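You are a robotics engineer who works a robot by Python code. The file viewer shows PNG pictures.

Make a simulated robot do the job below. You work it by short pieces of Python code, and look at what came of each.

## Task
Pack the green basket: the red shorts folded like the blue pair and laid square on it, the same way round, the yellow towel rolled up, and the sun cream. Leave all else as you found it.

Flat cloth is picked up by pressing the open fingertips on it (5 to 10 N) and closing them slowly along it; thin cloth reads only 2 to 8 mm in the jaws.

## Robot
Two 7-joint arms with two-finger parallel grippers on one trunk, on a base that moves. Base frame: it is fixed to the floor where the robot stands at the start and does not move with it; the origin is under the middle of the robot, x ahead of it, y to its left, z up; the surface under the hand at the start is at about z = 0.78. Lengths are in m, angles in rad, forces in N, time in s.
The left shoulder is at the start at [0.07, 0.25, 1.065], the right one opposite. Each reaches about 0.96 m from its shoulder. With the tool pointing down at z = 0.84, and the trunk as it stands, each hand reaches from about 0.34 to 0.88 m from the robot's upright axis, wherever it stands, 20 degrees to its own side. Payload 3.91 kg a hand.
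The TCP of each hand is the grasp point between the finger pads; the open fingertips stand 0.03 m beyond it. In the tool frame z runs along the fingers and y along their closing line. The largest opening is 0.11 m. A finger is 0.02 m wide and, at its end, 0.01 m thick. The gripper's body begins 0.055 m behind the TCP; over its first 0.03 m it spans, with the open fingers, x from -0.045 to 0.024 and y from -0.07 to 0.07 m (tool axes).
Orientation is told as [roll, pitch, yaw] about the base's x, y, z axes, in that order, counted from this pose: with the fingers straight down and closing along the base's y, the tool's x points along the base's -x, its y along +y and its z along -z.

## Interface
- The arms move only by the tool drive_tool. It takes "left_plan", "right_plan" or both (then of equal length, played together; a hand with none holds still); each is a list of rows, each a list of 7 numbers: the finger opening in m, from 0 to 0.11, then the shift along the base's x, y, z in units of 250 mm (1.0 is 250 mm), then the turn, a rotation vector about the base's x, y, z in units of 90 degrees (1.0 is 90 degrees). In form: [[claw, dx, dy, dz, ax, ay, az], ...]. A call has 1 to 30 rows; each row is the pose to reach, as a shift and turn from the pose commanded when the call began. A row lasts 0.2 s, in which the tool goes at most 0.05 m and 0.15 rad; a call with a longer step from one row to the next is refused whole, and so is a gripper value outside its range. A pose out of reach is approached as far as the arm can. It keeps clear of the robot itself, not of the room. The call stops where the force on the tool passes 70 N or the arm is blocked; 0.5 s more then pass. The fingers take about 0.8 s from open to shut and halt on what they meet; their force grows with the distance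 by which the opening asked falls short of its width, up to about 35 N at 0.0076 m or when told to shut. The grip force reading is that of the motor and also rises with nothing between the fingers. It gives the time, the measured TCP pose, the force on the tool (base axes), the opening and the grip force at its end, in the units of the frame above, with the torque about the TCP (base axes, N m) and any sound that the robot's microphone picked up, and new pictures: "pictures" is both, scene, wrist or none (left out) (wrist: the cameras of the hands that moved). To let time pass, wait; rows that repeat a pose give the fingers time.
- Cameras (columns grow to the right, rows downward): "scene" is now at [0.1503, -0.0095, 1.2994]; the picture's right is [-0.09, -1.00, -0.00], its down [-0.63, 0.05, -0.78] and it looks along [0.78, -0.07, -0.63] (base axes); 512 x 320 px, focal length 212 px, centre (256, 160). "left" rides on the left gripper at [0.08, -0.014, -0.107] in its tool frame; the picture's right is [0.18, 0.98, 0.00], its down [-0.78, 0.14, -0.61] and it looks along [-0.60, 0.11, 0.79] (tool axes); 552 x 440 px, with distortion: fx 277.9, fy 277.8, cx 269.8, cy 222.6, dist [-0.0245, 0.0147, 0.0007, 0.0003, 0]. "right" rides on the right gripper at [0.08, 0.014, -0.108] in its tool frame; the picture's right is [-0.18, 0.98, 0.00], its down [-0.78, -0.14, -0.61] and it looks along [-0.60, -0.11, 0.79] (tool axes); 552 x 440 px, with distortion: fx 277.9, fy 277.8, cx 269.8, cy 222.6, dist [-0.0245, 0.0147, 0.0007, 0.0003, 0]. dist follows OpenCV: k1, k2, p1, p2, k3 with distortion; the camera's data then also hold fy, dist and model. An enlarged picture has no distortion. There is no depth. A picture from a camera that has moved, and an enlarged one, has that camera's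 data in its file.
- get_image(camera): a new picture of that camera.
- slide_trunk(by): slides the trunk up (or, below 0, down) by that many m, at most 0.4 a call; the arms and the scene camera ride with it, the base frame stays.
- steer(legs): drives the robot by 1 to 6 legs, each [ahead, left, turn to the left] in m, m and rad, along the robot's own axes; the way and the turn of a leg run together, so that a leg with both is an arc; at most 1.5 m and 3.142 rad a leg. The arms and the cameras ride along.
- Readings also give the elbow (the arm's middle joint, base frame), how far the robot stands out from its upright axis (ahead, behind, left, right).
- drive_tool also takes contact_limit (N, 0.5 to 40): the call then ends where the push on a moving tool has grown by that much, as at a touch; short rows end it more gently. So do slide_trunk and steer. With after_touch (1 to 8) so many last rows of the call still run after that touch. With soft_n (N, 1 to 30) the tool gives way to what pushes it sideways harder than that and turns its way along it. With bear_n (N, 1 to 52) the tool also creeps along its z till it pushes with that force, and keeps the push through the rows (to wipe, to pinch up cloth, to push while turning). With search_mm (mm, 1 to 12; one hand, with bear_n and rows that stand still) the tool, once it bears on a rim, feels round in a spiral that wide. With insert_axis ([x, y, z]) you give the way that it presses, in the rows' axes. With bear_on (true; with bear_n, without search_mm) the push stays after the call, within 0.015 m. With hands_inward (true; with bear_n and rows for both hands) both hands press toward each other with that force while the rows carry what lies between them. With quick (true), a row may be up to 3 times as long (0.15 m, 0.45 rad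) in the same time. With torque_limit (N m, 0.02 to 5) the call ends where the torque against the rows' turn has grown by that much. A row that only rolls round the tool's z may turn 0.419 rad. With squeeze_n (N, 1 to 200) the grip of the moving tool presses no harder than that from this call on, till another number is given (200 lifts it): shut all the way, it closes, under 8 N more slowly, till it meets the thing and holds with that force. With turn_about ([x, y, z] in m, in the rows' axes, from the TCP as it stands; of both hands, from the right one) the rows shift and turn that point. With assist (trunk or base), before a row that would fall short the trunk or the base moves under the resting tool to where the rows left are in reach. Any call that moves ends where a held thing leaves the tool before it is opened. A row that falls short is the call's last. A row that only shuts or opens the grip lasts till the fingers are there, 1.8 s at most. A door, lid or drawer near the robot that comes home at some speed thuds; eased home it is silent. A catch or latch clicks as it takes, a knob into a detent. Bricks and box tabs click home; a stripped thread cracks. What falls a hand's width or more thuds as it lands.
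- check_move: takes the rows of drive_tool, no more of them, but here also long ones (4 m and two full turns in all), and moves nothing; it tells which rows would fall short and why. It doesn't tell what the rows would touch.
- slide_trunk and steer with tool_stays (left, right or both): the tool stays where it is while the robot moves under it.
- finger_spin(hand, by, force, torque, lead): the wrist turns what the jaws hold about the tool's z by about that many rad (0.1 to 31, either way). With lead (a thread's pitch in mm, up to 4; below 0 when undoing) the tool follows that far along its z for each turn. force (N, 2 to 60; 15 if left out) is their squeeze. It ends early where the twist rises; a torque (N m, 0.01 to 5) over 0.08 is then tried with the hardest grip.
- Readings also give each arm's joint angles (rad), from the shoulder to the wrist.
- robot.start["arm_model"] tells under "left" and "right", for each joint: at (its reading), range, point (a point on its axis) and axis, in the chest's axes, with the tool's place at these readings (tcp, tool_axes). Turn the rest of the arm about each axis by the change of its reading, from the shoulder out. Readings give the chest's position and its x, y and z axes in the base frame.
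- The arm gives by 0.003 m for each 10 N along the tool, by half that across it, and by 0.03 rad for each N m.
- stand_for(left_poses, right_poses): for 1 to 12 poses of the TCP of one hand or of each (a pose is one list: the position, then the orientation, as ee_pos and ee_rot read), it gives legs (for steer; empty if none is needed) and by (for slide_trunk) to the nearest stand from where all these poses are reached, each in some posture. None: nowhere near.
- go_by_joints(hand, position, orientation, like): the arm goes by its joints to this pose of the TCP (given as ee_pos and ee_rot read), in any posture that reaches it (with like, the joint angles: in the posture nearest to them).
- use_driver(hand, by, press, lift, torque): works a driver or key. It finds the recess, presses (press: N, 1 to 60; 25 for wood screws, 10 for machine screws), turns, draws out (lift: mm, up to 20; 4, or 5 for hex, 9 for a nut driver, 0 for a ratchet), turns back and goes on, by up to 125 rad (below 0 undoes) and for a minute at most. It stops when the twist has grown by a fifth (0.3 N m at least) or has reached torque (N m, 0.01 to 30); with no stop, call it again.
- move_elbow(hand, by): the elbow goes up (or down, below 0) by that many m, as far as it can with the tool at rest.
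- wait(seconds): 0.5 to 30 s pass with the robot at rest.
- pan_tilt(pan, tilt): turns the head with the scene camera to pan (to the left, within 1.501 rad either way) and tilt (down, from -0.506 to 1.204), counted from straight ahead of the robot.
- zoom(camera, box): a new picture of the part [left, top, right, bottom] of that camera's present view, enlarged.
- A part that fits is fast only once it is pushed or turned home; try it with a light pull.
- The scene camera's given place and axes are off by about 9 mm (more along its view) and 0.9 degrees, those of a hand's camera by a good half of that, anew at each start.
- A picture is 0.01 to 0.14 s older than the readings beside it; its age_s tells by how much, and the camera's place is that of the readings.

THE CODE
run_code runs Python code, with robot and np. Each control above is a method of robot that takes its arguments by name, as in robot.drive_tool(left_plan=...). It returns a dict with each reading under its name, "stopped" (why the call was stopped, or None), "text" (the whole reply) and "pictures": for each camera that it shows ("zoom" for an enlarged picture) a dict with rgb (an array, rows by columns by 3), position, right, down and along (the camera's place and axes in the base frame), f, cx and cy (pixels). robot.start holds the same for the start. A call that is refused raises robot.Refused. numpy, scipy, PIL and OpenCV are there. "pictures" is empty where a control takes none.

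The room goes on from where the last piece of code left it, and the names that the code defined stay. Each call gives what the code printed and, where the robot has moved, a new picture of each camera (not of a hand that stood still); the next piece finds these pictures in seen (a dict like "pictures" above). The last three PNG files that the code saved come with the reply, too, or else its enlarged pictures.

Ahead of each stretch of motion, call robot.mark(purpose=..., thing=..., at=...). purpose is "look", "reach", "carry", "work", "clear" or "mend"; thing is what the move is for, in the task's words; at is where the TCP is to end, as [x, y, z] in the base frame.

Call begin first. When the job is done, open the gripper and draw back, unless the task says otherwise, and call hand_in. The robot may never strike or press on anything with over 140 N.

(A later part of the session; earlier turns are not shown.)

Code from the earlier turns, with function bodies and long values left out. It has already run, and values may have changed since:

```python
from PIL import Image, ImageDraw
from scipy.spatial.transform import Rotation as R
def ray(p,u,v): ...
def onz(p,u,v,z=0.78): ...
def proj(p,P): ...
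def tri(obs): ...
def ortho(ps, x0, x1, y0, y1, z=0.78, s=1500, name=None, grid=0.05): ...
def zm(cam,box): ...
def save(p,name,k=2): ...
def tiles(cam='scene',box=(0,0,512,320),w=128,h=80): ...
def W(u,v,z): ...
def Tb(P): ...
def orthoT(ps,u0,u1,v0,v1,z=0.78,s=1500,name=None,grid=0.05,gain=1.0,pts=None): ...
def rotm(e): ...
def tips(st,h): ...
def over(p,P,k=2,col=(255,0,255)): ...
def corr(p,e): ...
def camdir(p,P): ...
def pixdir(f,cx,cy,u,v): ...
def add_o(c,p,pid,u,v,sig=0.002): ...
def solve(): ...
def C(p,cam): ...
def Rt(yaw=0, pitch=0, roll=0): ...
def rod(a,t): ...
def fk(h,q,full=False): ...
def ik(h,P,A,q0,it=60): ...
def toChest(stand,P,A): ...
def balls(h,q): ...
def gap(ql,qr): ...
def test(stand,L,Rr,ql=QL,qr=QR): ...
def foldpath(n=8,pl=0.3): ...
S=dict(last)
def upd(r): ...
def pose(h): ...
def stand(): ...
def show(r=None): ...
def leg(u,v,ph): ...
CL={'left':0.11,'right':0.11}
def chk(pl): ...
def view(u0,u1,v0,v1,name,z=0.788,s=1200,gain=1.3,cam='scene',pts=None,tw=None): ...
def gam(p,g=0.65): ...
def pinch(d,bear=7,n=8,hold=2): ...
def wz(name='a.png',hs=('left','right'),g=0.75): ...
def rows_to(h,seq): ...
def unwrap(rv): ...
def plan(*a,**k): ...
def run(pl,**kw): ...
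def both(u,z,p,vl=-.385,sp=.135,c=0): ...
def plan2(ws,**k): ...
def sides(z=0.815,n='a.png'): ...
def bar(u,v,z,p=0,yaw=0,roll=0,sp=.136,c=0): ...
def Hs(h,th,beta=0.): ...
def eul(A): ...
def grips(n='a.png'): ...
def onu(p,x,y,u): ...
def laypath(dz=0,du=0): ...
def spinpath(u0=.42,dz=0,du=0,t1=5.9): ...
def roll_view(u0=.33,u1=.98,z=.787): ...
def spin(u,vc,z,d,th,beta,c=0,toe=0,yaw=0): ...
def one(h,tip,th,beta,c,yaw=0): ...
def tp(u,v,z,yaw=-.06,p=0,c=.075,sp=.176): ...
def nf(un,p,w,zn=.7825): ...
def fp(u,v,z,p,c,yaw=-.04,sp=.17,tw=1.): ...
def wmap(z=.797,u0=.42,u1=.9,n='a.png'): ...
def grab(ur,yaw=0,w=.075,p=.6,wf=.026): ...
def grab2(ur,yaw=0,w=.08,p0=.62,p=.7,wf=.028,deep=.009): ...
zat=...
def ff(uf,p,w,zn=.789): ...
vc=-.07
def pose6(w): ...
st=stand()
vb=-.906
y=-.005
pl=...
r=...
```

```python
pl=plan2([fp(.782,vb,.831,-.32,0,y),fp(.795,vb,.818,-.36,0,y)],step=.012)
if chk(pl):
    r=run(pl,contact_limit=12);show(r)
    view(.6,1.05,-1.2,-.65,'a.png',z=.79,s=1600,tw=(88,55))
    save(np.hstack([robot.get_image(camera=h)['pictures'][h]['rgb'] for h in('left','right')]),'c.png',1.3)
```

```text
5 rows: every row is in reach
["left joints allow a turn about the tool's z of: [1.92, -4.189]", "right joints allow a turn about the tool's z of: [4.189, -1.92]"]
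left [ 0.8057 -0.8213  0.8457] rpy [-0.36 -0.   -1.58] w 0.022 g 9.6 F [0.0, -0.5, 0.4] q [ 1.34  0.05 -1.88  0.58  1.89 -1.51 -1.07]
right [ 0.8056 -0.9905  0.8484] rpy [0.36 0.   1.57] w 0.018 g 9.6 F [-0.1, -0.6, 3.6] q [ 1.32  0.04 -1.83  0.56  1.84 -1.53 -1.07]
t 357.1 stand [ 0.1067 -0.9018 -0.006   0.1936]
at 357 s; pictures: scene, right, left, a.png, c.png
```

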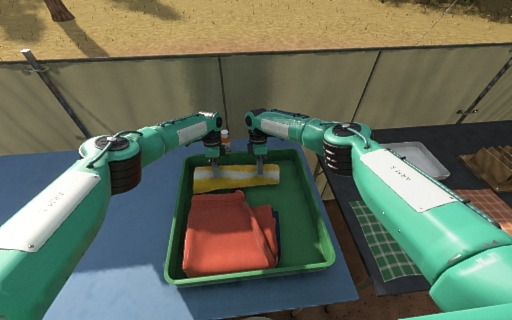

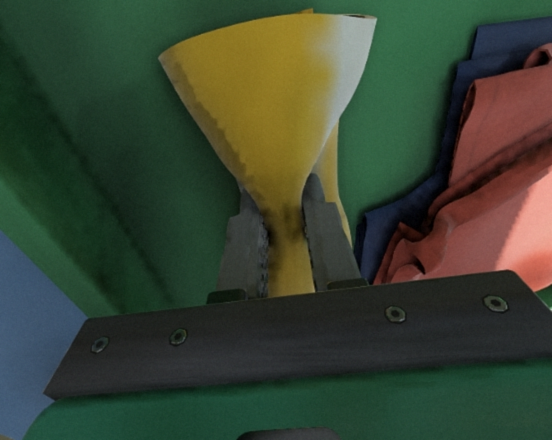

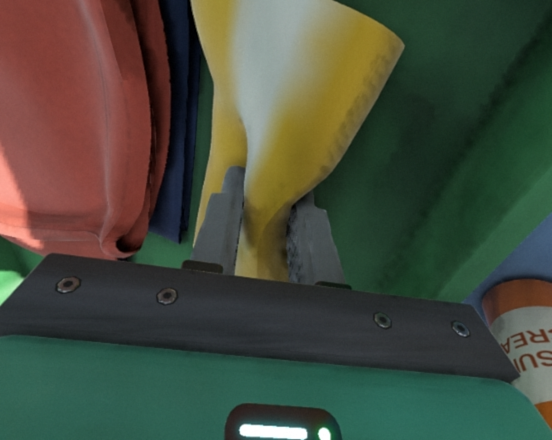

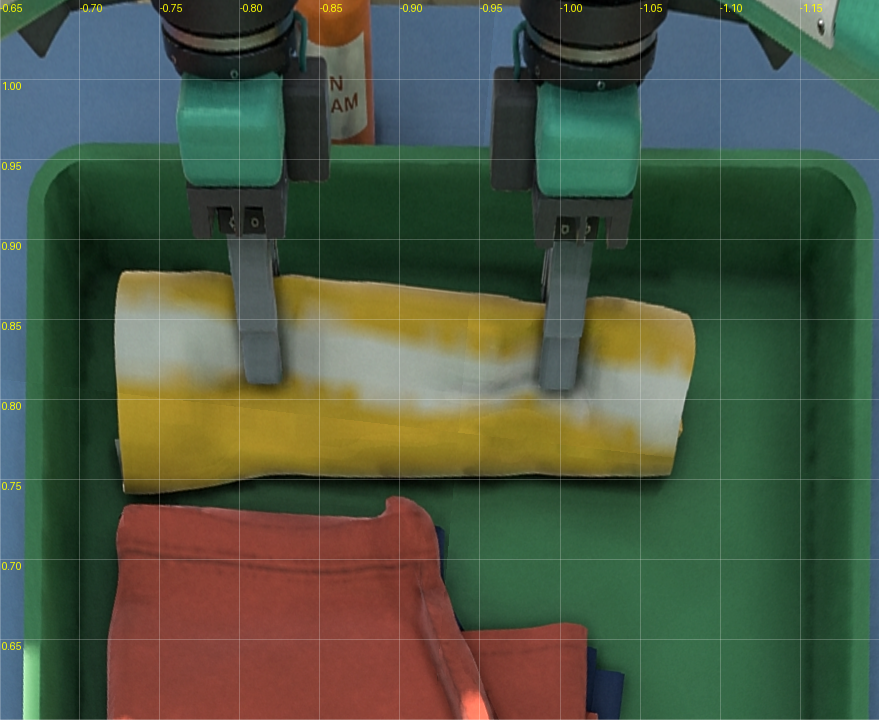

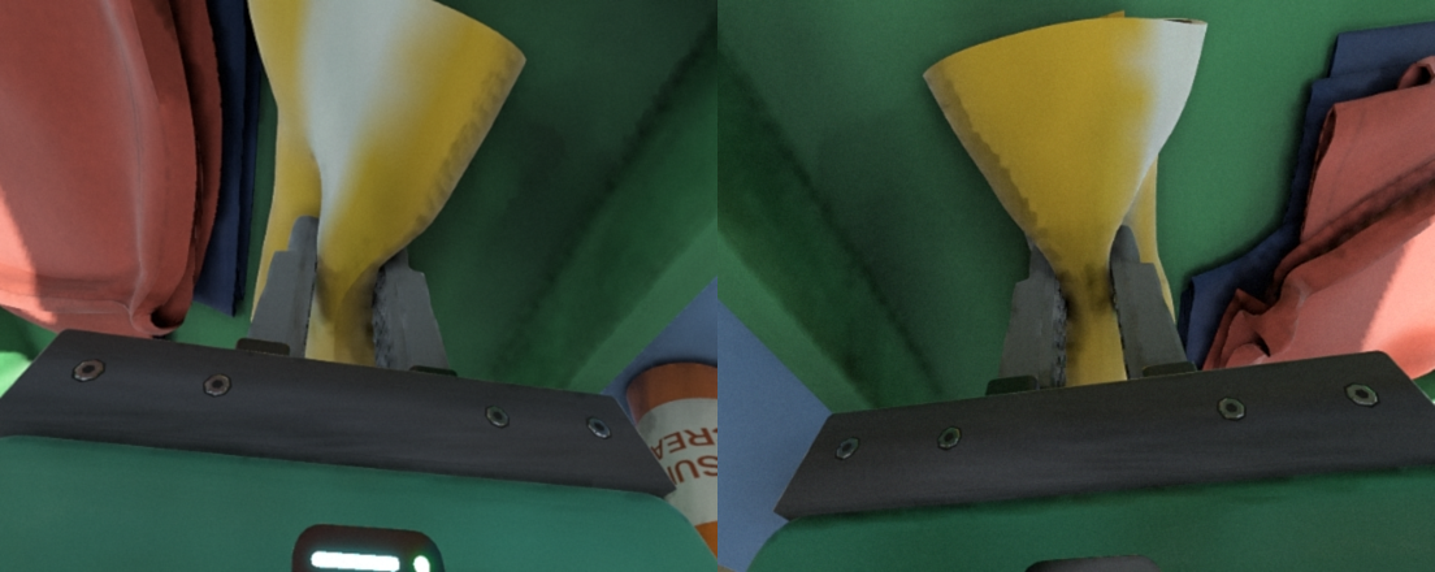

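```python
pl=plan2([fp(.795,vb,.822,-.33,.05,y),fp(.796,vb,.835,-.25,.068,y),fp(.796,vb,.87,-.12,.075,y),fp(.785,vb,.93,0,.075,y)],step=.02)
for k in pl: pl[k]=[[.032,0,0,0,0,0,0],[.043,0,0,0,0,0,0]]+[[max(x[0],.05)]+x[1:] for x in pl[k]]
if chk(pl):
    robot.mark(purpose='clear',thing='yellow towel',at=W(.785,-.82,.96).tolist())
    r=run(pl);show(r)
    view(.6,1.05,-1.2,-.65,'a.png',z=.81,s=1600,tw=(88,55))
    vc=vb;wmap(z=.81,u0=.66,u1=.92,n='b.png')
```

```text
10 rows: every row is in reach
["left joints allow a turn about the tool's z of: [2.269, -3.665]", "right joints allow a turn about the tool's z of: [3.665, -2.269]"]
left [ 0.7851 -0.8203  0.9597] rpy [-0.   -0.   -1.57] w 0.075 g 0.0 F [0.0, 0.0, 0.1] q [ 1.62  0.33 -1.95  1.31  1.72 -1.24 -0.62]
right [ 0.7841 -0.9915  0.9588] rpy [-0.   -0.    1.57] w 0.0755 g 0.0 F [-0.2, 0.1, 0.2] q [ 1.58  0.33 -1.88  1.31  1.66 -1.27 -0.62]
t 369.5 stand [ 0.1067 -0.9018 -0.006   0.1942]
at 369 s; pictures: scene, right, left, a.png, b.png
```

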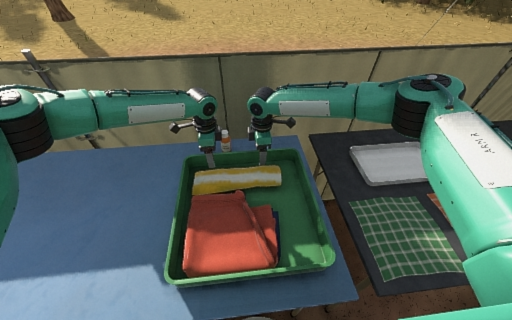

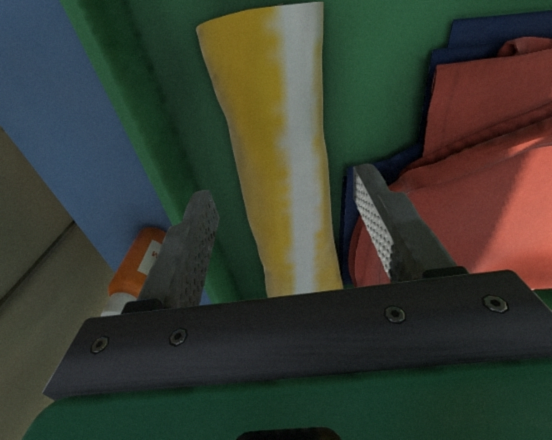

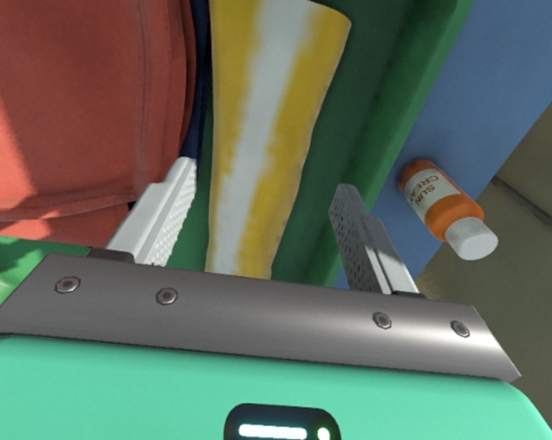

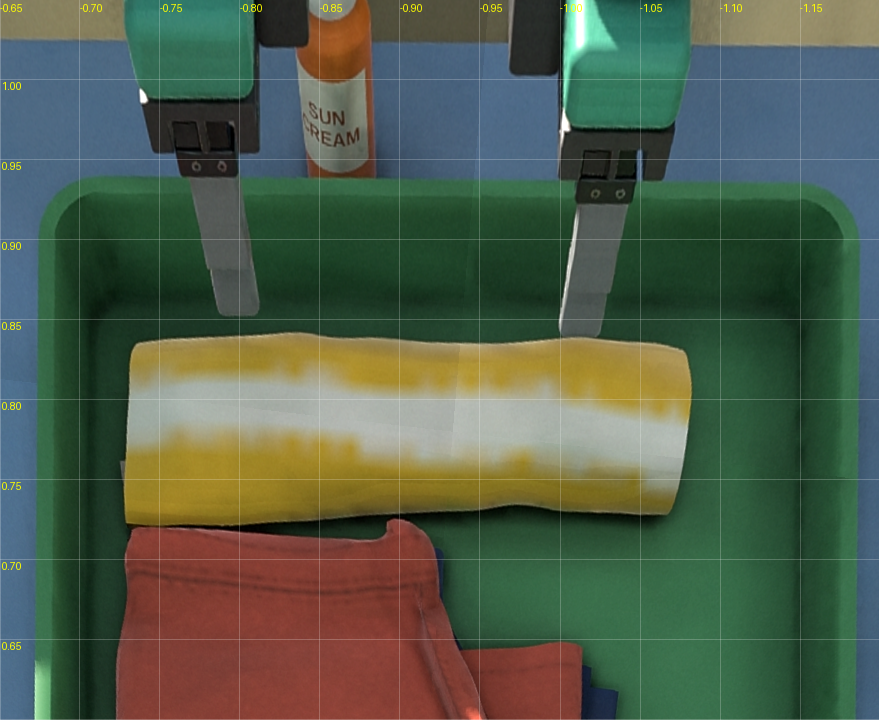

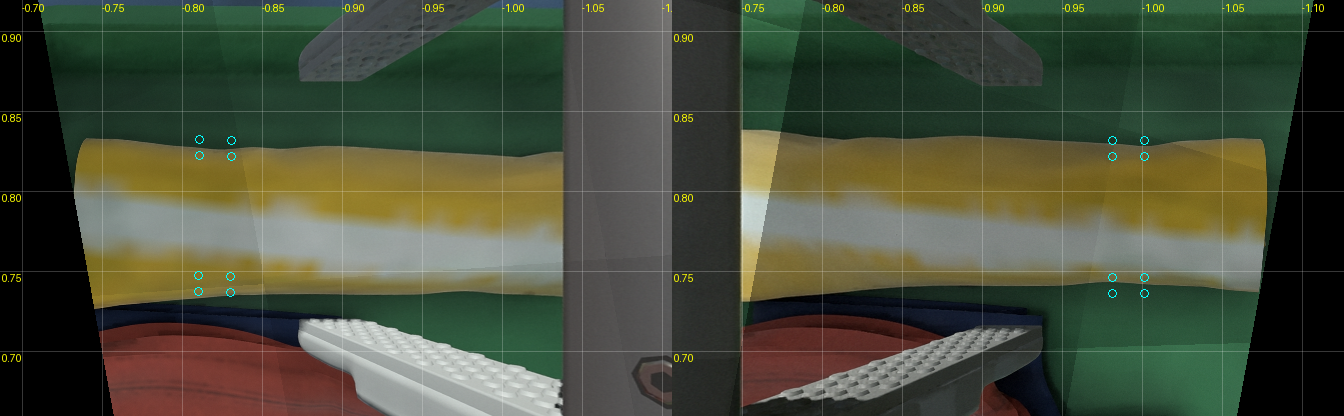

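```python
zl=C(zm('left',[390,140,540,260]),'left');zs=C(zm('scene',[200,122,256,157]),'scene');zr=C(zm('right',[70,210,220,330]),'right')
save(zl,'a.png',1.5);save(zs,'b.png',1.5);save(zr,'c.png',1.5)
print(zl['rgb'].shape,zs['rgb'].shape)
```

```text
(443, 552, 3) (320, 512, 3)
at 369 s; pictures: a.png, b.png, c.png
```

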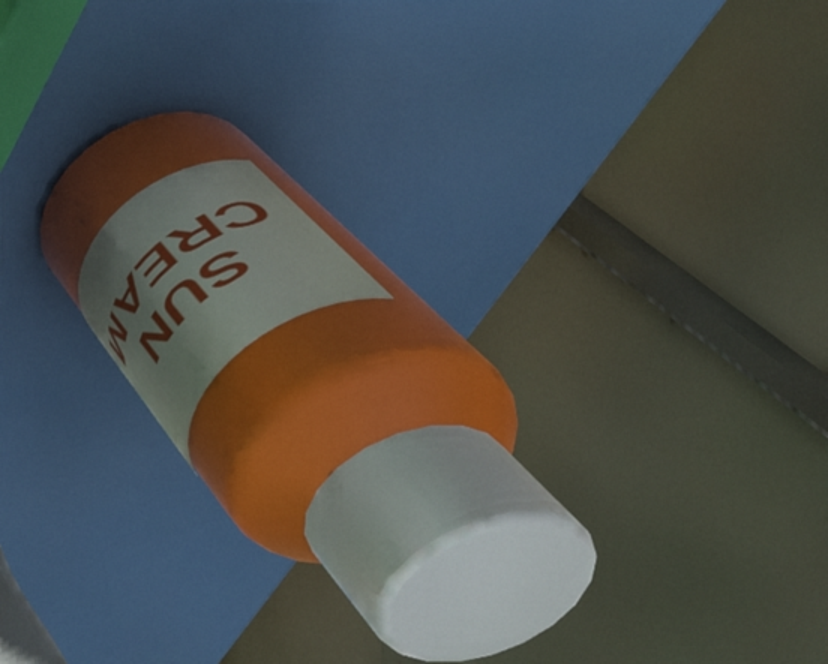

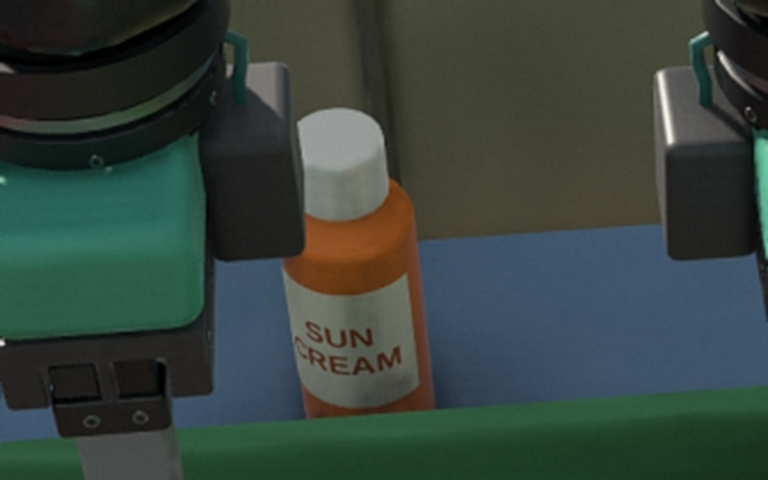

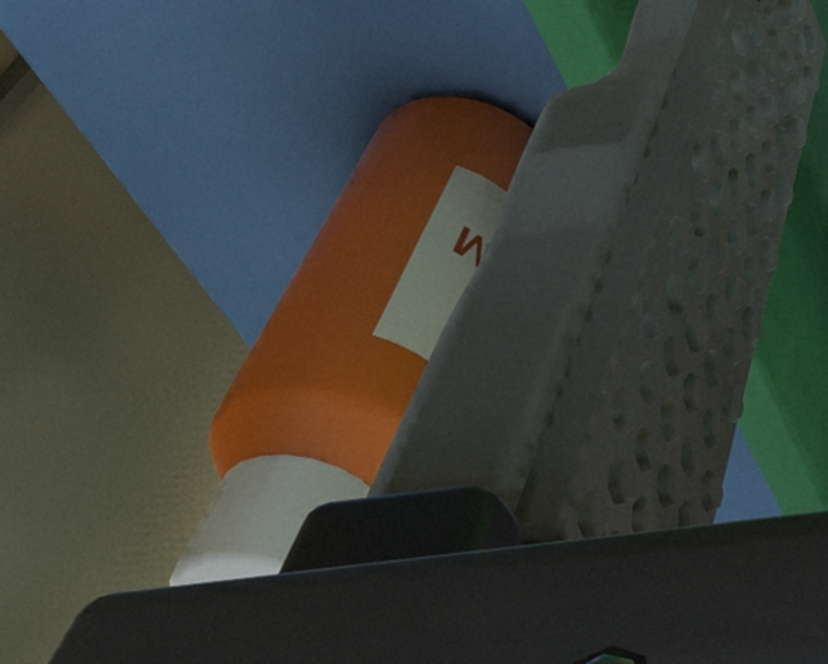

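```python
X,e=tri([(zl,488/1.5,588/1.5),(zs,338/1.5,132/1.5)]);print(Tb(X),e)
from PIL import ImageDraw
def ov(p,c,rings,name):
    im=Image.fromarray(p['rgb']).resize((int(p['rgb'].shape[1]*1.5),int(p['rgb'].shape[0]*1.5)));d=ImageDraw.Draw(im)
    for z,rr in rings:
        t=np.linspace(0,2*np.pi,40);uv=proj(p,np.array([W(c[0]+rr*np.cos(a),c[1]+rr*np.sin(a),z) for a in t]))*1.5
        d.line([tuple(x) for x in uv],fill=(0,255,255))
    im.save(name)
c=Tb(X);rings=[(.78,.0215),(.865,.0215),(c[2],.014),(c[2]-.024,.014)]
ov(zl,c,rings,'a.png');ov(zs,c,rings,'b.png');ov(zr,c,rings,'c.png')
```

```text
[ 0.9698 -0.8632  0.9008] [np.float64(0.0018491506230084971), np.float64(0.001849150623008421)]
at 369 s; pictures: a.png, b.png, c.png
```

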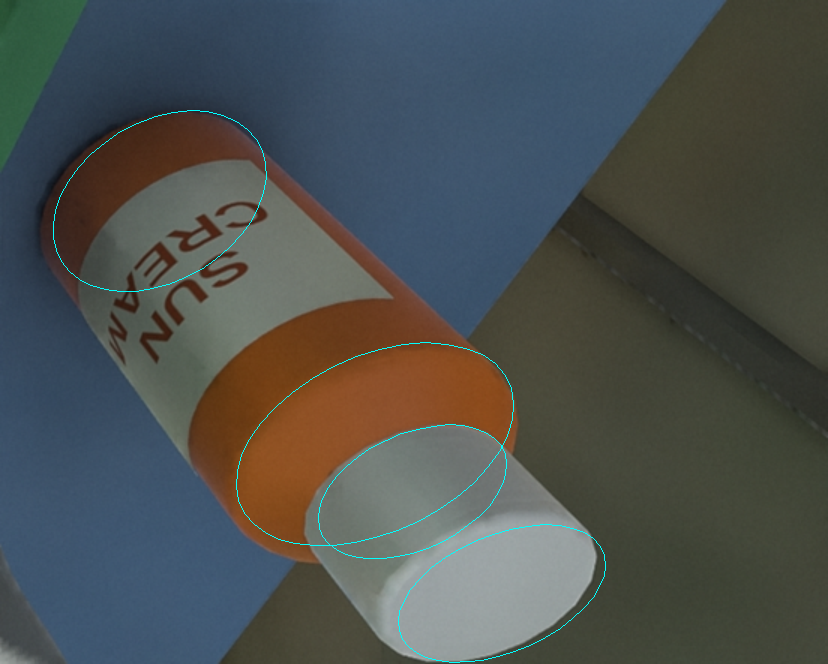

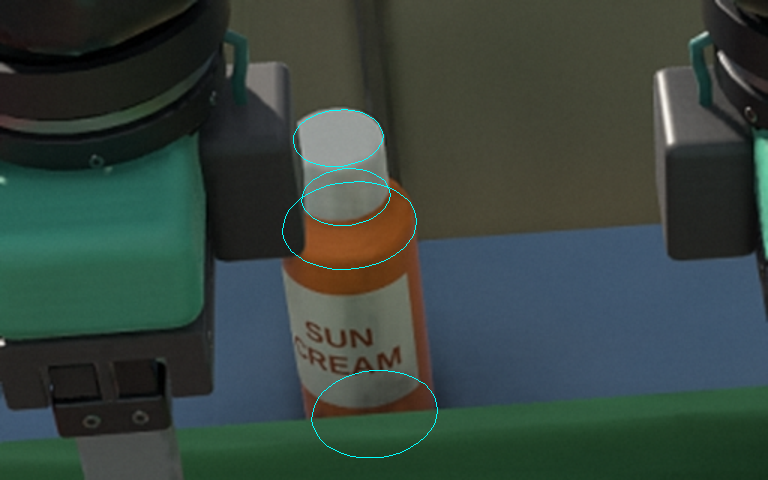

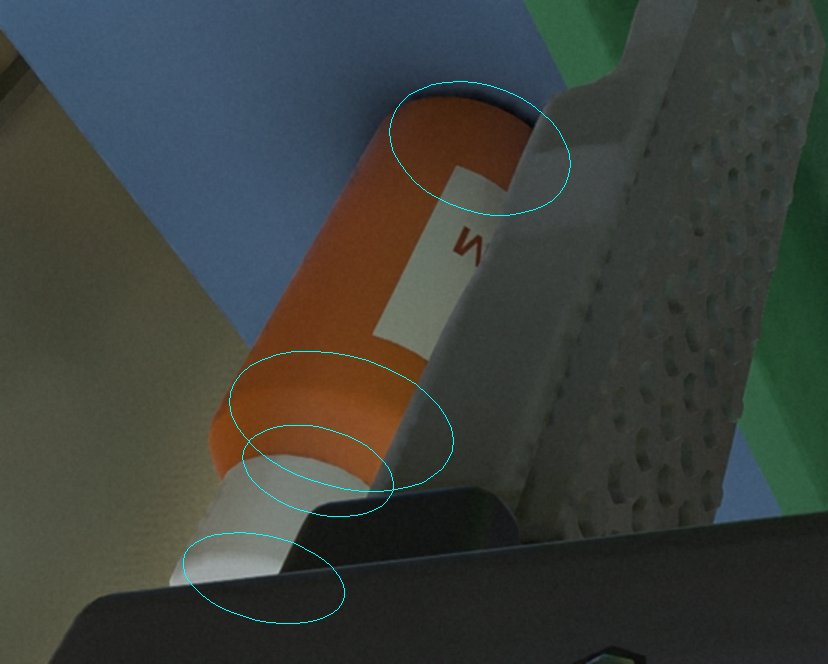

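```python
def RB(head,p=.7): return R.from_euler('z',head).as_matrix()@Rt(yaw=np.pi,pitch=p)
A=RB(.2);G=W(.973,-.863,.857);pre=G-.075*A[:,2]
print(Tb(pre))
pl=plan(L=[((.70,-.70,1.0),None,None),((.52,-.58,1.02),None,None)],Rr=[((.84,-.95,.965),Rt(yaw=np.pi/2+.95,pitch=.38),.08),(tuple(Tb(pre)),A,.085)])
ok=chk(pl)
chk(plan(Rr=[((.84,-.95,.965),Rt(yaw=np.pi/2+.95,pitch=.38),.08),(tuple(Tb(pre)),A,.085),(tuple(Tb(G)),A,.085),((.96,-.87,.97),A,0),((.66,-1.095,.98),RB(0),0),((.66,-1.095,.86),RB(0),0)],L=[((.70,-.70,1.0),None,None),((.52,-.58,1.02),None,None)]+[(None,None,None)]*4))
```

```text
[ 0.9256 -0.8726  0.9144]
16 rows: every row is in reach
39 rows: every row is in reach
at 369 s; pictures: scene
```

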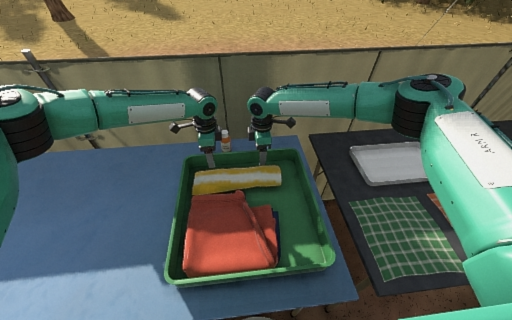

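```python
robot.mark(purpose='reach',thing='sun cream',at=G.tolist())
r=run(pl);show(r)
pr=C(robot.get_image(camera='right')['pictures']['right'],'right')
zr=C(zm('right',[160,60,400,252]),'right')
ov(zr,(.973,-.863),[(.78,.022),(.867,.022),(.903,.014)],'a.png')
save(zm('scene',[170,90,310,178]),'b.png',2)
```

```text
["left joints allow a turn about the tool's z of: [2.443, -3.491]", "right joints allow a turn about the tool's z of: [5.934, -1.047]"]
left [ 0.5207 -0.5803  1.0207] rpy [ 0.    0.   -1.57] w 0.075 g 0.0 F [-0.2, 0.0, -0.4] q [ 1.92  1.25 -2.11  2.3   1.5  -1.34 -0.53]
right [ 0.9251 -0.8715  0.9139] rpy [-0.    0.7  -2.94] w 0.0845 g 0.0 F [0.0, 0.2, 0.0] q [ 1.5   0.   -2.11  0.93  1.13 -0.65 -1.98]
t 374.0 stand [ 0.1067 -0.9018 -0.006   0.1944]
at 374 s; pictures: scene, right, left, a.png, b.png
```

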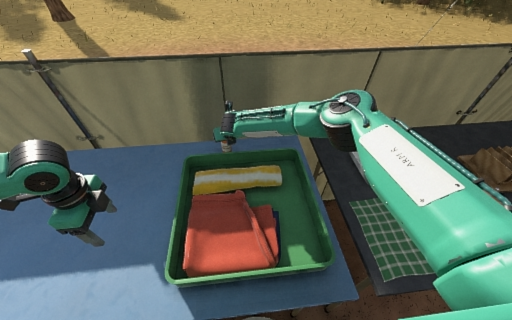

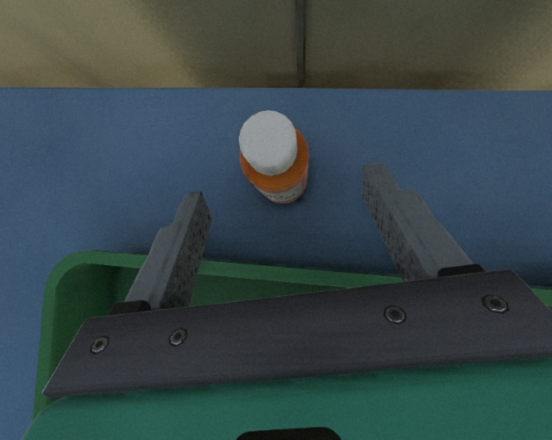

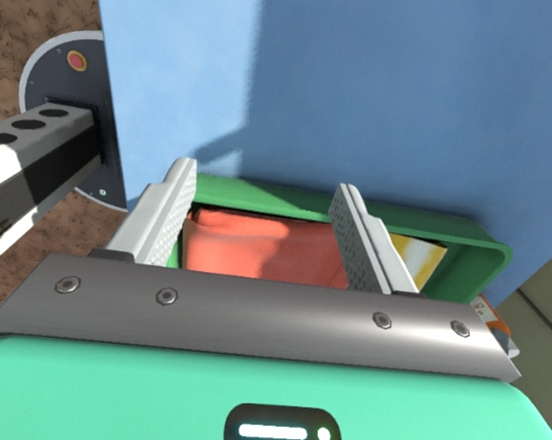

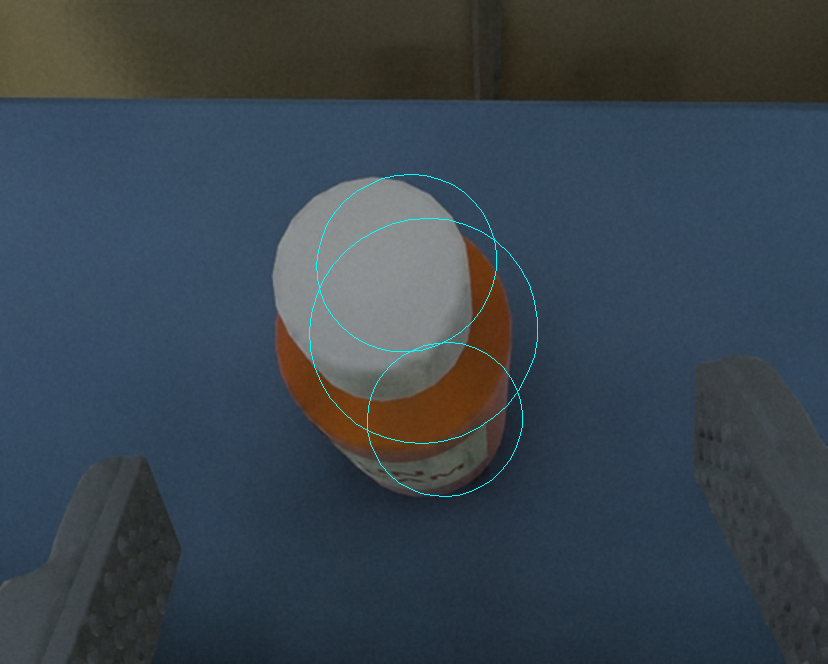

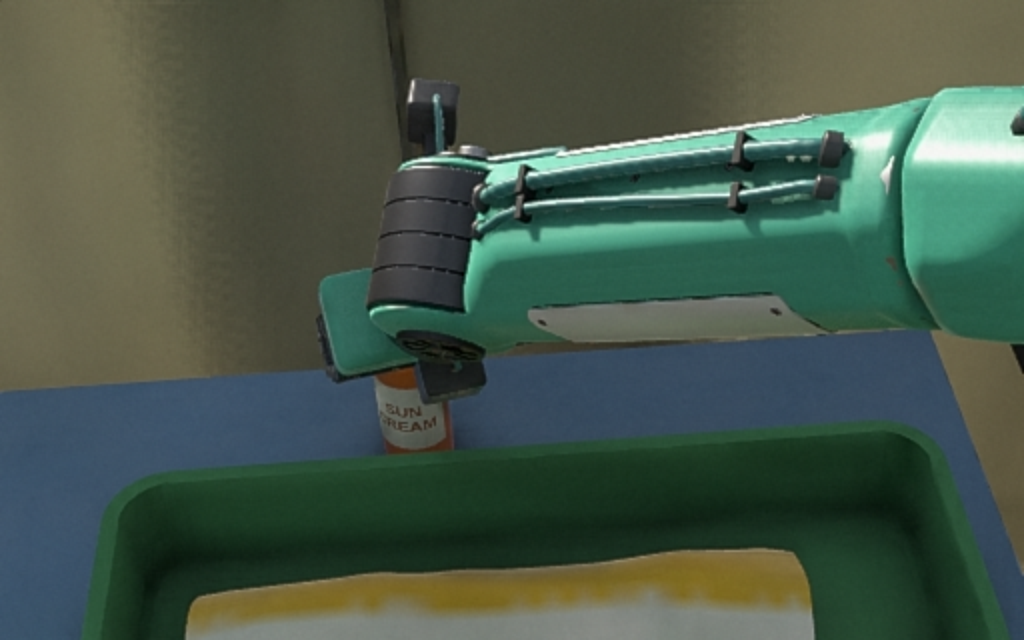

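```python
G=W(.972,-.857,.858)
robot.mark(purpose='reach',thing='sun cream',at=G.tolist())
pl=plan(Rr=[(tuple(Tb(G-.04*A[:,2])),A,.08),(tuple(Tb(G)),A,.07)],step=.02)
r=run(pl,contact_limit=8,squeeze_n=20)
if not r['stopped']:
    r=upd(robot.drive_tool(right_plan=[[.058,0,0,0,0,0,0],[.05,0,0,0,0,0,0],[.044,0,0,0,0,0,0],[0,0,0,0,0,0,0]]));CL['right']=0
show(r)
save(zm('right',[140,40,440,280]),'a.png',1.5)
```

```text
["right joints allow a turn about the tool's z of: [0.0, 0.0]"]
left [ 0.5205 -0.58    1.0202] rpy [ 0.    0.   -1.57] w 0.075 g 0.0 F [0.1, 0.1, -0.1] q [ 1.92  1.25 -2.11  2.31  1.51 -1.35 -0.53]
right [ 0.9731 -0.857   0.8581] rpy [ 0.    0.69 -2.94] w 0.0428 g 18.1 F [-0.6, -0.4, 1.1] q [ 1.18 -0.34 -0.5   0.1   0.13 -0.62 -2.8 ]
t 382.0 stand [ 0.1067 -0.9018 -0.006   0.1903]
at 382 s; pictures: scene, right, a.png
```

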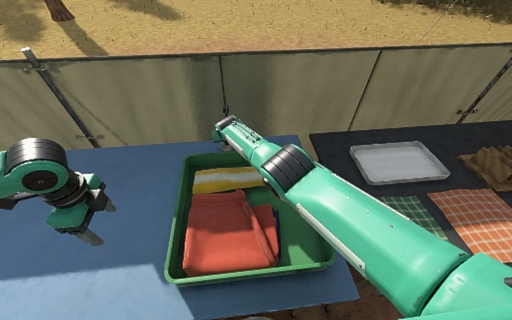

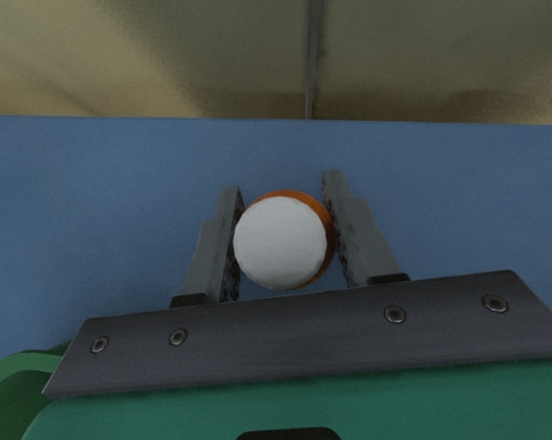

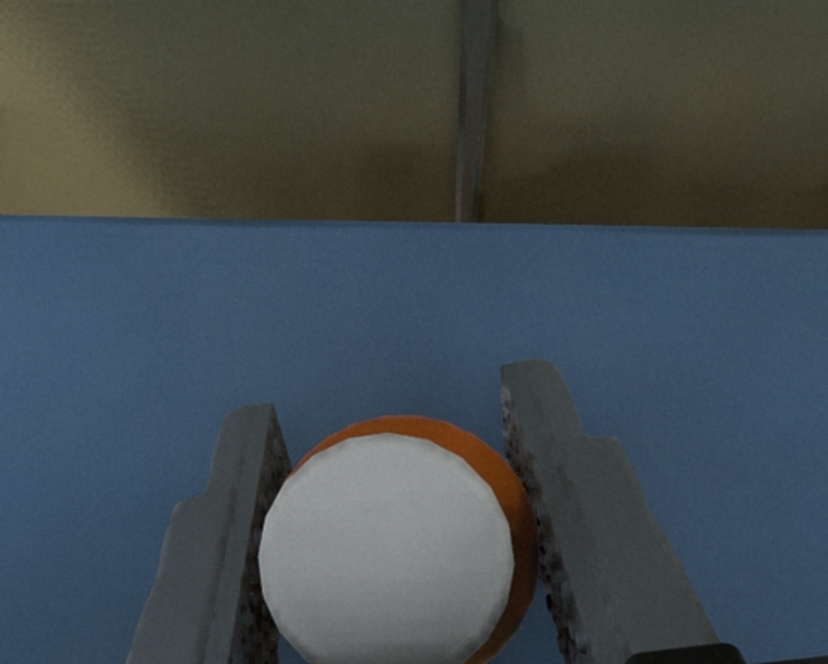

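```python
A0=RB(0);T=(.665,-1.088)
pl=plan(Rr=[((.962,-.86,.90),A,0),((.94,-.875,.965),A,0),((.80,-1.0,.985),RB(.1),0),((T[0]+.01,T[1],.95),A0,0),((T[0],T[1],.875),A0,0)],step=.03)
if chk(pl):
    robot.mark(purpose='carry',thing='sun cream',at=W(T[0],T[1],.861).tolist())
    r=run(pl);show(r)
    r2=upd(robot.wait(seconds=.5)) if False else None
    view(.45,.95,-1.25,-.85,'a.png',z=.783,s=1600,tw=(88,55))
```

```text
20 rows: right hand would fall short: row 1 (row 1: joint 4 at its end (1 is at the shoulder); short by 0.005 m and 0.0 rad; another posture of the arm reaches the last pose; with assist the robot looks for a place from which the rows are in reach)
at 382 s; pictures: scene
```

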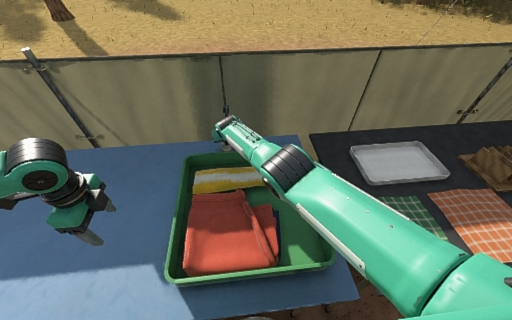

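```python
pl=plan(Rr=[((.955,-.863,.893),A,0),((.935,-.877,.965),A,0),((.80,-1.0,.985),RB(.1),0),((T[0]+.01,T[1],.95),A0,0),((T[0],T[1],.875),A0,0)],step=.03)
print(np.array(pl['right_plan'])[:4].round(3));chk(pl)
pl2={'right_plan':pl['right_plan'][1:]};chk(pl2)
```

```text
[[ 0.    -0.023 -0.009  0.04   0.001 -0.001 -0.   ]
 [ 0.    -0.064 -0.029  0.126  0.003 -0.003 -0.   ]
 [ 0.    -0.095 -0.051  0.248  0.003 -0.004 -0.   ]
 [ 0.    -0.118 -0.074  0.375  0.003 -0.004 -0.   ]]
20 rows: right hand would fall short: row 1 (row 1: joint 4 at its end (1 is at the shoulder); short by 0.008 m and 0.0 rad; another posture of the arm reaches the last pose; with assist the robot looks for a place from which the rows are in reach)
19 rows: right hand would fall short: row 1 (row 1: joint 4 at its end (1 is at the shoulder); short by 0.032 m and 0.0 rad; another posture of the arm reaches the last pose; with assist the robot looks for a place from which the rows are in reach)
at 382 s; pictures: scene
```

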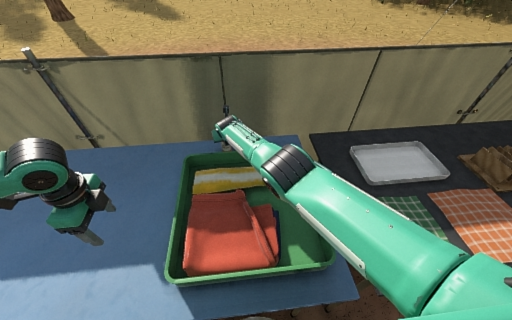

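```python
print({k:v for k,v in S.items() if 'trunk' in k or 'elbow' in k})
print([ (j['at'],j['range']) for j in robot.start['arm_model']['right']['joints']] if 'joints' in robot.start['arm_model']['right'] else robot.start['arm_model']['right'])
for w in [(.975,-.856,.865),(.98,-.855,.88),(.985,-.853,.90),(.972,-.857,.865),(.972,-.857,.88)]:
    print(w,end=' ');chk(plan(Rr=[(w,A,0)],n=1))
```

```text
{'left_elbow': [0.3469, -0.242, 1.295], 'right_elbow': [0.639, -0.944, 1.128], 'trunk travel left (down, up)': [-0.693, 0.247]}
{'at': [1.49435, 1.2322, -0.99798, 2.09178, -1.33186, 2.00748, -2.23245], 'range': [[-1.15192, 2.96706], [-0.40143, 2.56563], [-2.56563, 2.56563], [0.03491, 2.51327], [-2.86234, 2.86234], [-2.00713, 2.00713], [-3.00197, 3.00197]], 'point': [[0.0661, -0.1734, 0.0007], [0.0661, -0.249, 0.0008], [0.1058, -0.3622, -0.002], [0.2152, -0.6207, 0.0011], [0.2949, -0.55, 0.0565], [0.4345, -0.3709, 0.1647], [0.4351, -0.3707, 0.1097]], 'axis': [[0.0, -1.0, 0.0009], [-0.0727, -0.0009, -0.9974], [0.3313, -0.9432, -0.0233], [-0.4488, -0.1792, 0.8755], [0.5549, 0.712, 0.4302], [-0.7868, 0.6172, -0.0066], [0.0102, 0.0022, -0.9999]], 'slides': [False, False, False, False, False, False, False], 'tcp': [0.4364, -0.3704, -0.0253], 'tool_axes': [[-0.9999, 0.0035, -0.0101], [0.0035, 1.0, 0.0023], [0.0102, 0.0022, -0.9999]]}
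(0.975, -0.856, 0.865) 1 rows: every row is in reach
(0.98, -0.855, 0.88) 1 rows: right hand would fall short: row 1 (row 1: the arm is stretched; short by 0.023 m and 0.0 rad; the last pose is in reach with the trunk moved by -0.05 m; with assist the robot looks for a place from which the rows are in reach)
(0.985, -0.853, 0.9) 1 rows: right hand would fall short: row 1 (row 1: the arm is stretched; short by 0.044 m and 0.0 rad; another posture of the arm reaches the last pose; with assist the robot looks for a place from which the rows are in reach)
(0.972, -0.857, 0.865) 1 rows: every row is in reach
(0.972, -0.857, 0.88) 1 rows: every row is in reach
at 382 s; pictures: scene
```

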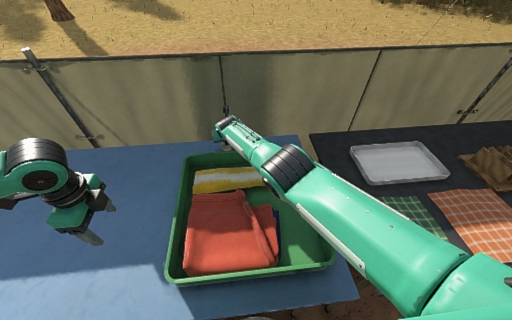

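```python
pl=plan(Rr=[((.972,-.857,.895),A,0),((.95,-.868,.965),A,0),((.80,-1.0,.985),RB(.1),0),((T[0]+.01,T[1],.95),A0,0),((T[0],T[1],.875),A0,0)],step=.03)
print(np.array(pl['right_plan'])[:4].round(3));chk(pl)
pl=plan(Rr=[((.972,-.857,.92),A,0),((.955,-.865,.97),A,0),((.80,-1.0,.985),RB(.1),0),((T[0]+.01,T[1],.95),A0,0),((T[0],T[1],.875),A0,0)],step=.025)
print(np.array(pl['right_plan'])[:4].round(3));chk(pl)
```

```text
[[ 0.    -0.001 -0.     0.048  0.001 -0.001 -0.   ]
 [ 0.    -0.004 -0.001  0.147  0.003 -0.004 -0.   ]
 [ 0.    -0.025 -0.012  0.28   0.003 -0.004 -0.   ]
 [ 0.    -0.064 -0.038  0.398  0.003 -0.004 -0.   ]]
20 rows: every row is in reach
[[ 0.    -0.    -0.     0.041  0.001 -0.001 -0.   ]
 [ 0.    -0.001 -0.     0.125  0.002 -0.002 -0.   ]
 [ 0.    -0.004 -0.001  0.222  0.003 -0.003 -0.   ]
 [ 0.    -0.016 -0.007  0.329  0.003 -0.004 -0.   ]]
24 rows: every row is in reach
at 382 s; pictures: scene
```

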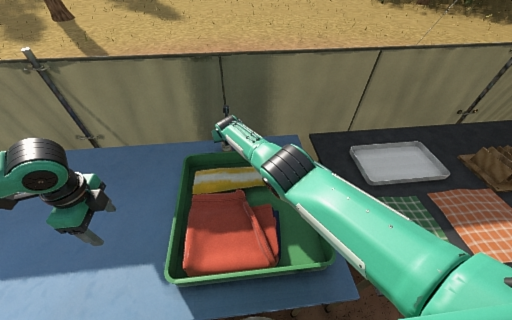

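```python
robot.mark(purpose='carry',thing='sun cream',at=W(T[0],T[1],.861).tolist())
r=run(pl);show(r)
view(.45,.95,-1.25,-.85,'a.png',z=.783,s=1600,tw=(88,55))
save(np.hstack([robot.get_image(camera=h)['pictures'][h]['rgb'] for h in('left','right')]),'c.png',1.3)
```

```text
["right joints allow a turn about the tool's z of: [1.745, -2.094]"]
left [ 0.5204 -0.5802  1.0201] rpy [ 0.    0.   -1.57] w 0.075 g 0.0 F [0.0, 0.2, 0.0] q [ 1.92  1.25 -2.11  2.3   1.51 -1.34 -0.54]
right [ 0.6654 -1.0886  0.8757] rpy [-0.01  0.7   3.14] w 0.0428 g 17.7 F [0.1, 0.0, -1.1] q [ 0.22  0.43 -0.56  2.03  0.08 -1.39 -2.47]
t 387.9 stand [ 0.1067 -0.9018 -0.006   0.1931]
at 388 s; pictures: scene, right, a.png, c.png
```

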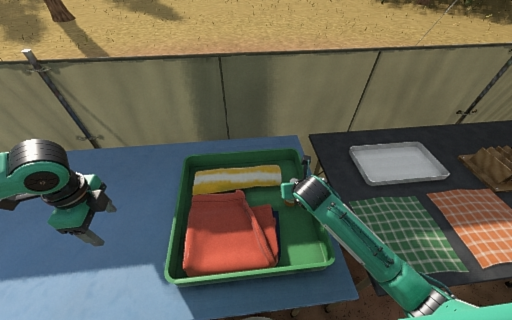

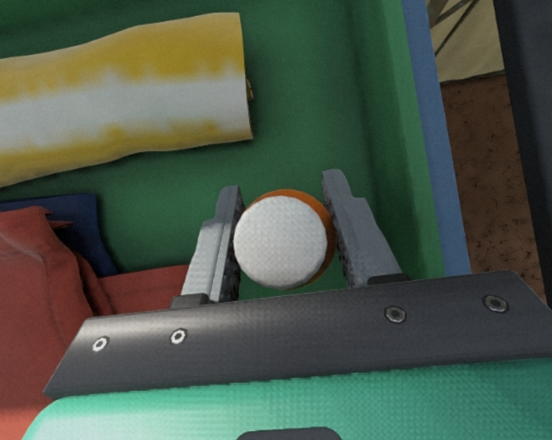

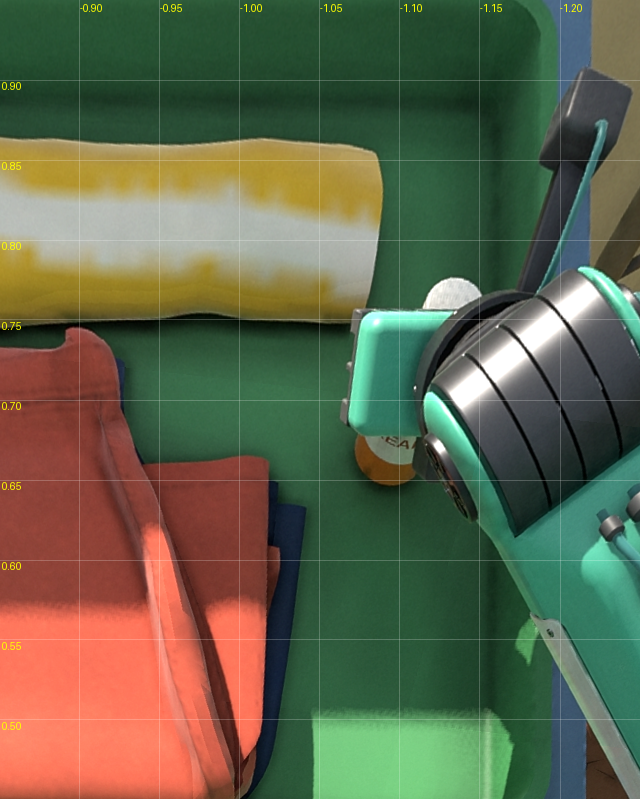

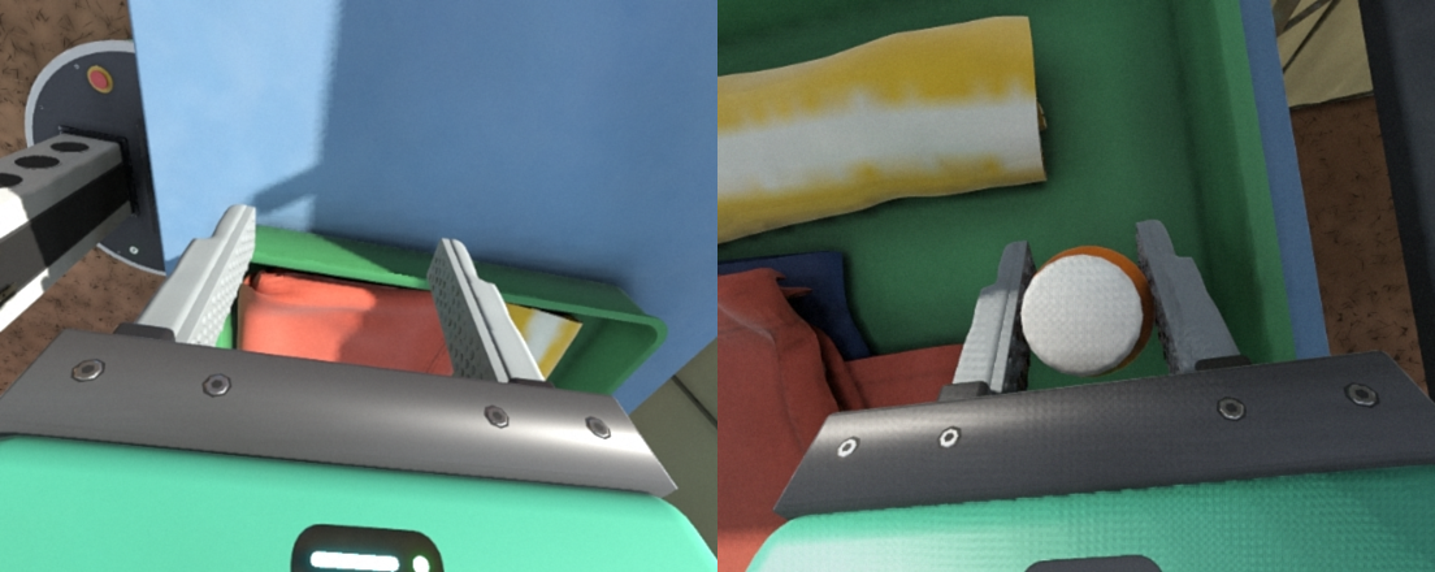

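```python
pl=plan(Rr=[((T[0],T[1],.853),A0,0)],n=8,ease=False)
r=run(pl,contact_limit=3);show(r)
```

```text
STOPPED stopped in row 7 (right hand): the force on the tool changed by as much as was asked; the commanded pose now lies on the row's line, as far along as the tool got
["right joints allow a turn about the tool's z of: [1.745, -2.094]", "stopped in row 7 (right hand): the force on the tool changed by as much as was asked; the commanded pose now lies on the row's line, as far along as the tool got"]
left [ 0.5203 -0.5803  1.0201] rpy [ 0.    0.   -1.57] w 0.075 g 0.1 F [0.1, 0.1, 0.0] q [ 1.92  1.25 -2.11  2.3   1.51 -1.34 -0.54]
right [ 0.6641 -1.0888  0.8628] rpy [-0.01  0.7   3.14] w 0.0428 g 17.5 F [-0.3, 0.0, -0.9] q [ 0.21  0.44 -0.57  2.01  0.06 -1.36 -2.46]
t 389.8 stand [ 0.1067 -0.9018 -0.006   0.193 ]
at 390 s; pictures: scene, right
```

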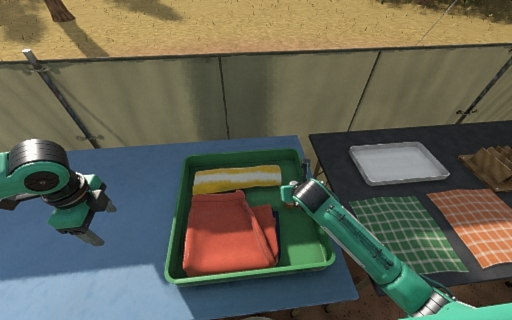

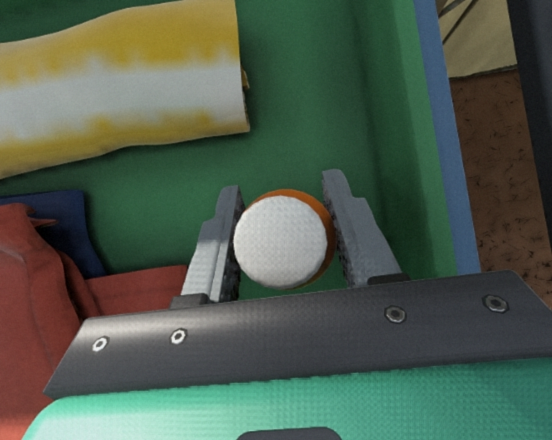

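```python
r=upd(robot.drive_tool(right_plan=[[0,0,0,-.006,0,0,0],[0,0,0,-.011,0,0,0],[0,0,0,-.011,0,0,0],[0,0,0,-.011,0,0,0]]));show(r)
```

```text
["right joints allow a turn about the tool's z of: [1.745, -2.094]"]
left [ 0.5201 -0.58    1.0201] rpy [ 0.    0.   -1.57] w 0.075 g 0.0 F [0.0, -0.1, 0.1] q [ 1.92  1.25 -2.11  2.3   1.51 -1.34 -0.54]
right [ 0.6639 -1.0887  0.8628] rpy [-0.01  0.7   3.14] w 0.0428 g 18.3 F [0.6, 0.7, 6.0] q [ 0.21  0.44 -0.57  2.01  0.06 -1.35 -2.46]
t 390.6 stand [ 0.1067 -0.9018 -0.006   0.1933]
at 391 s; pictures: scene
```

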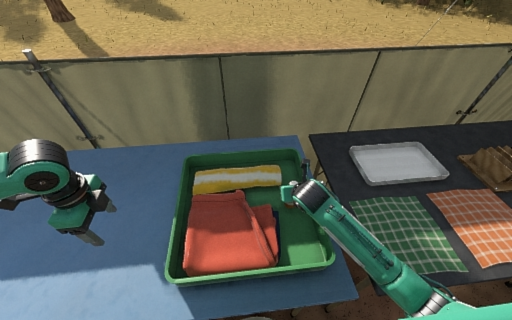

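```python
robot.mark(purpose='clear',thing='sun cream',at=W(.6,-1.27,1.01).tolist())
r=upd(robot.drive_tool(right_plan=[[.047,0,0,.008,0,0,0],[.056,0,0,.011,0,0,0],[.068,0,0,.011,0,0,0]]));CL['right']=.068
print(S['right_width'])
if S['right_width']>.06:
    pl=plan(Rr=[((.625,-1.089,.912),A0,.07),((.585,-1.10,.965),A0,.07),((.6,-1.27,1.01),A0,.07)],step=.03)
    if chk(pl): r=run(pl)
show(r)
view(.36,1.08,-1.25,-.6,'a.png',z=.82,s=1300,tw=(88,55))
save(zat('right',W(.78,-1.08,.81),42),'b.png',1.8)
save(zat('left',W(.78,-.73,.81),42),'c.png',1.8)
```

```text
0.0678
12 rows: every row is in reach
["right joints allow a turn about the tool's z of: [2.793, -0.873]"]
left [ 0.5202 -0.5809  1.0203] rpy [ 0.    0.   -1.57] w 0.075 g 0.1 F [0.0, -0.1, -0.3] q [ 1.92  1.25 -2.11  2.3   1.51 -1.34 -0.54]
right [ 0.5999 -1.2707  1.0095] rpy [ 0.    0.7  -3.14] w 0.0698 g 0.1 F [0.0, 0.3, 0.0] q [ 0.02  0.8   0.    2.34  0.6  -1.5  -2.63]
t 394.9 stand [ 0.1067 -0.9018 -0.006   0.1932]
at 395 s; pictures: scene, right, a.png, b.png, c.png
```

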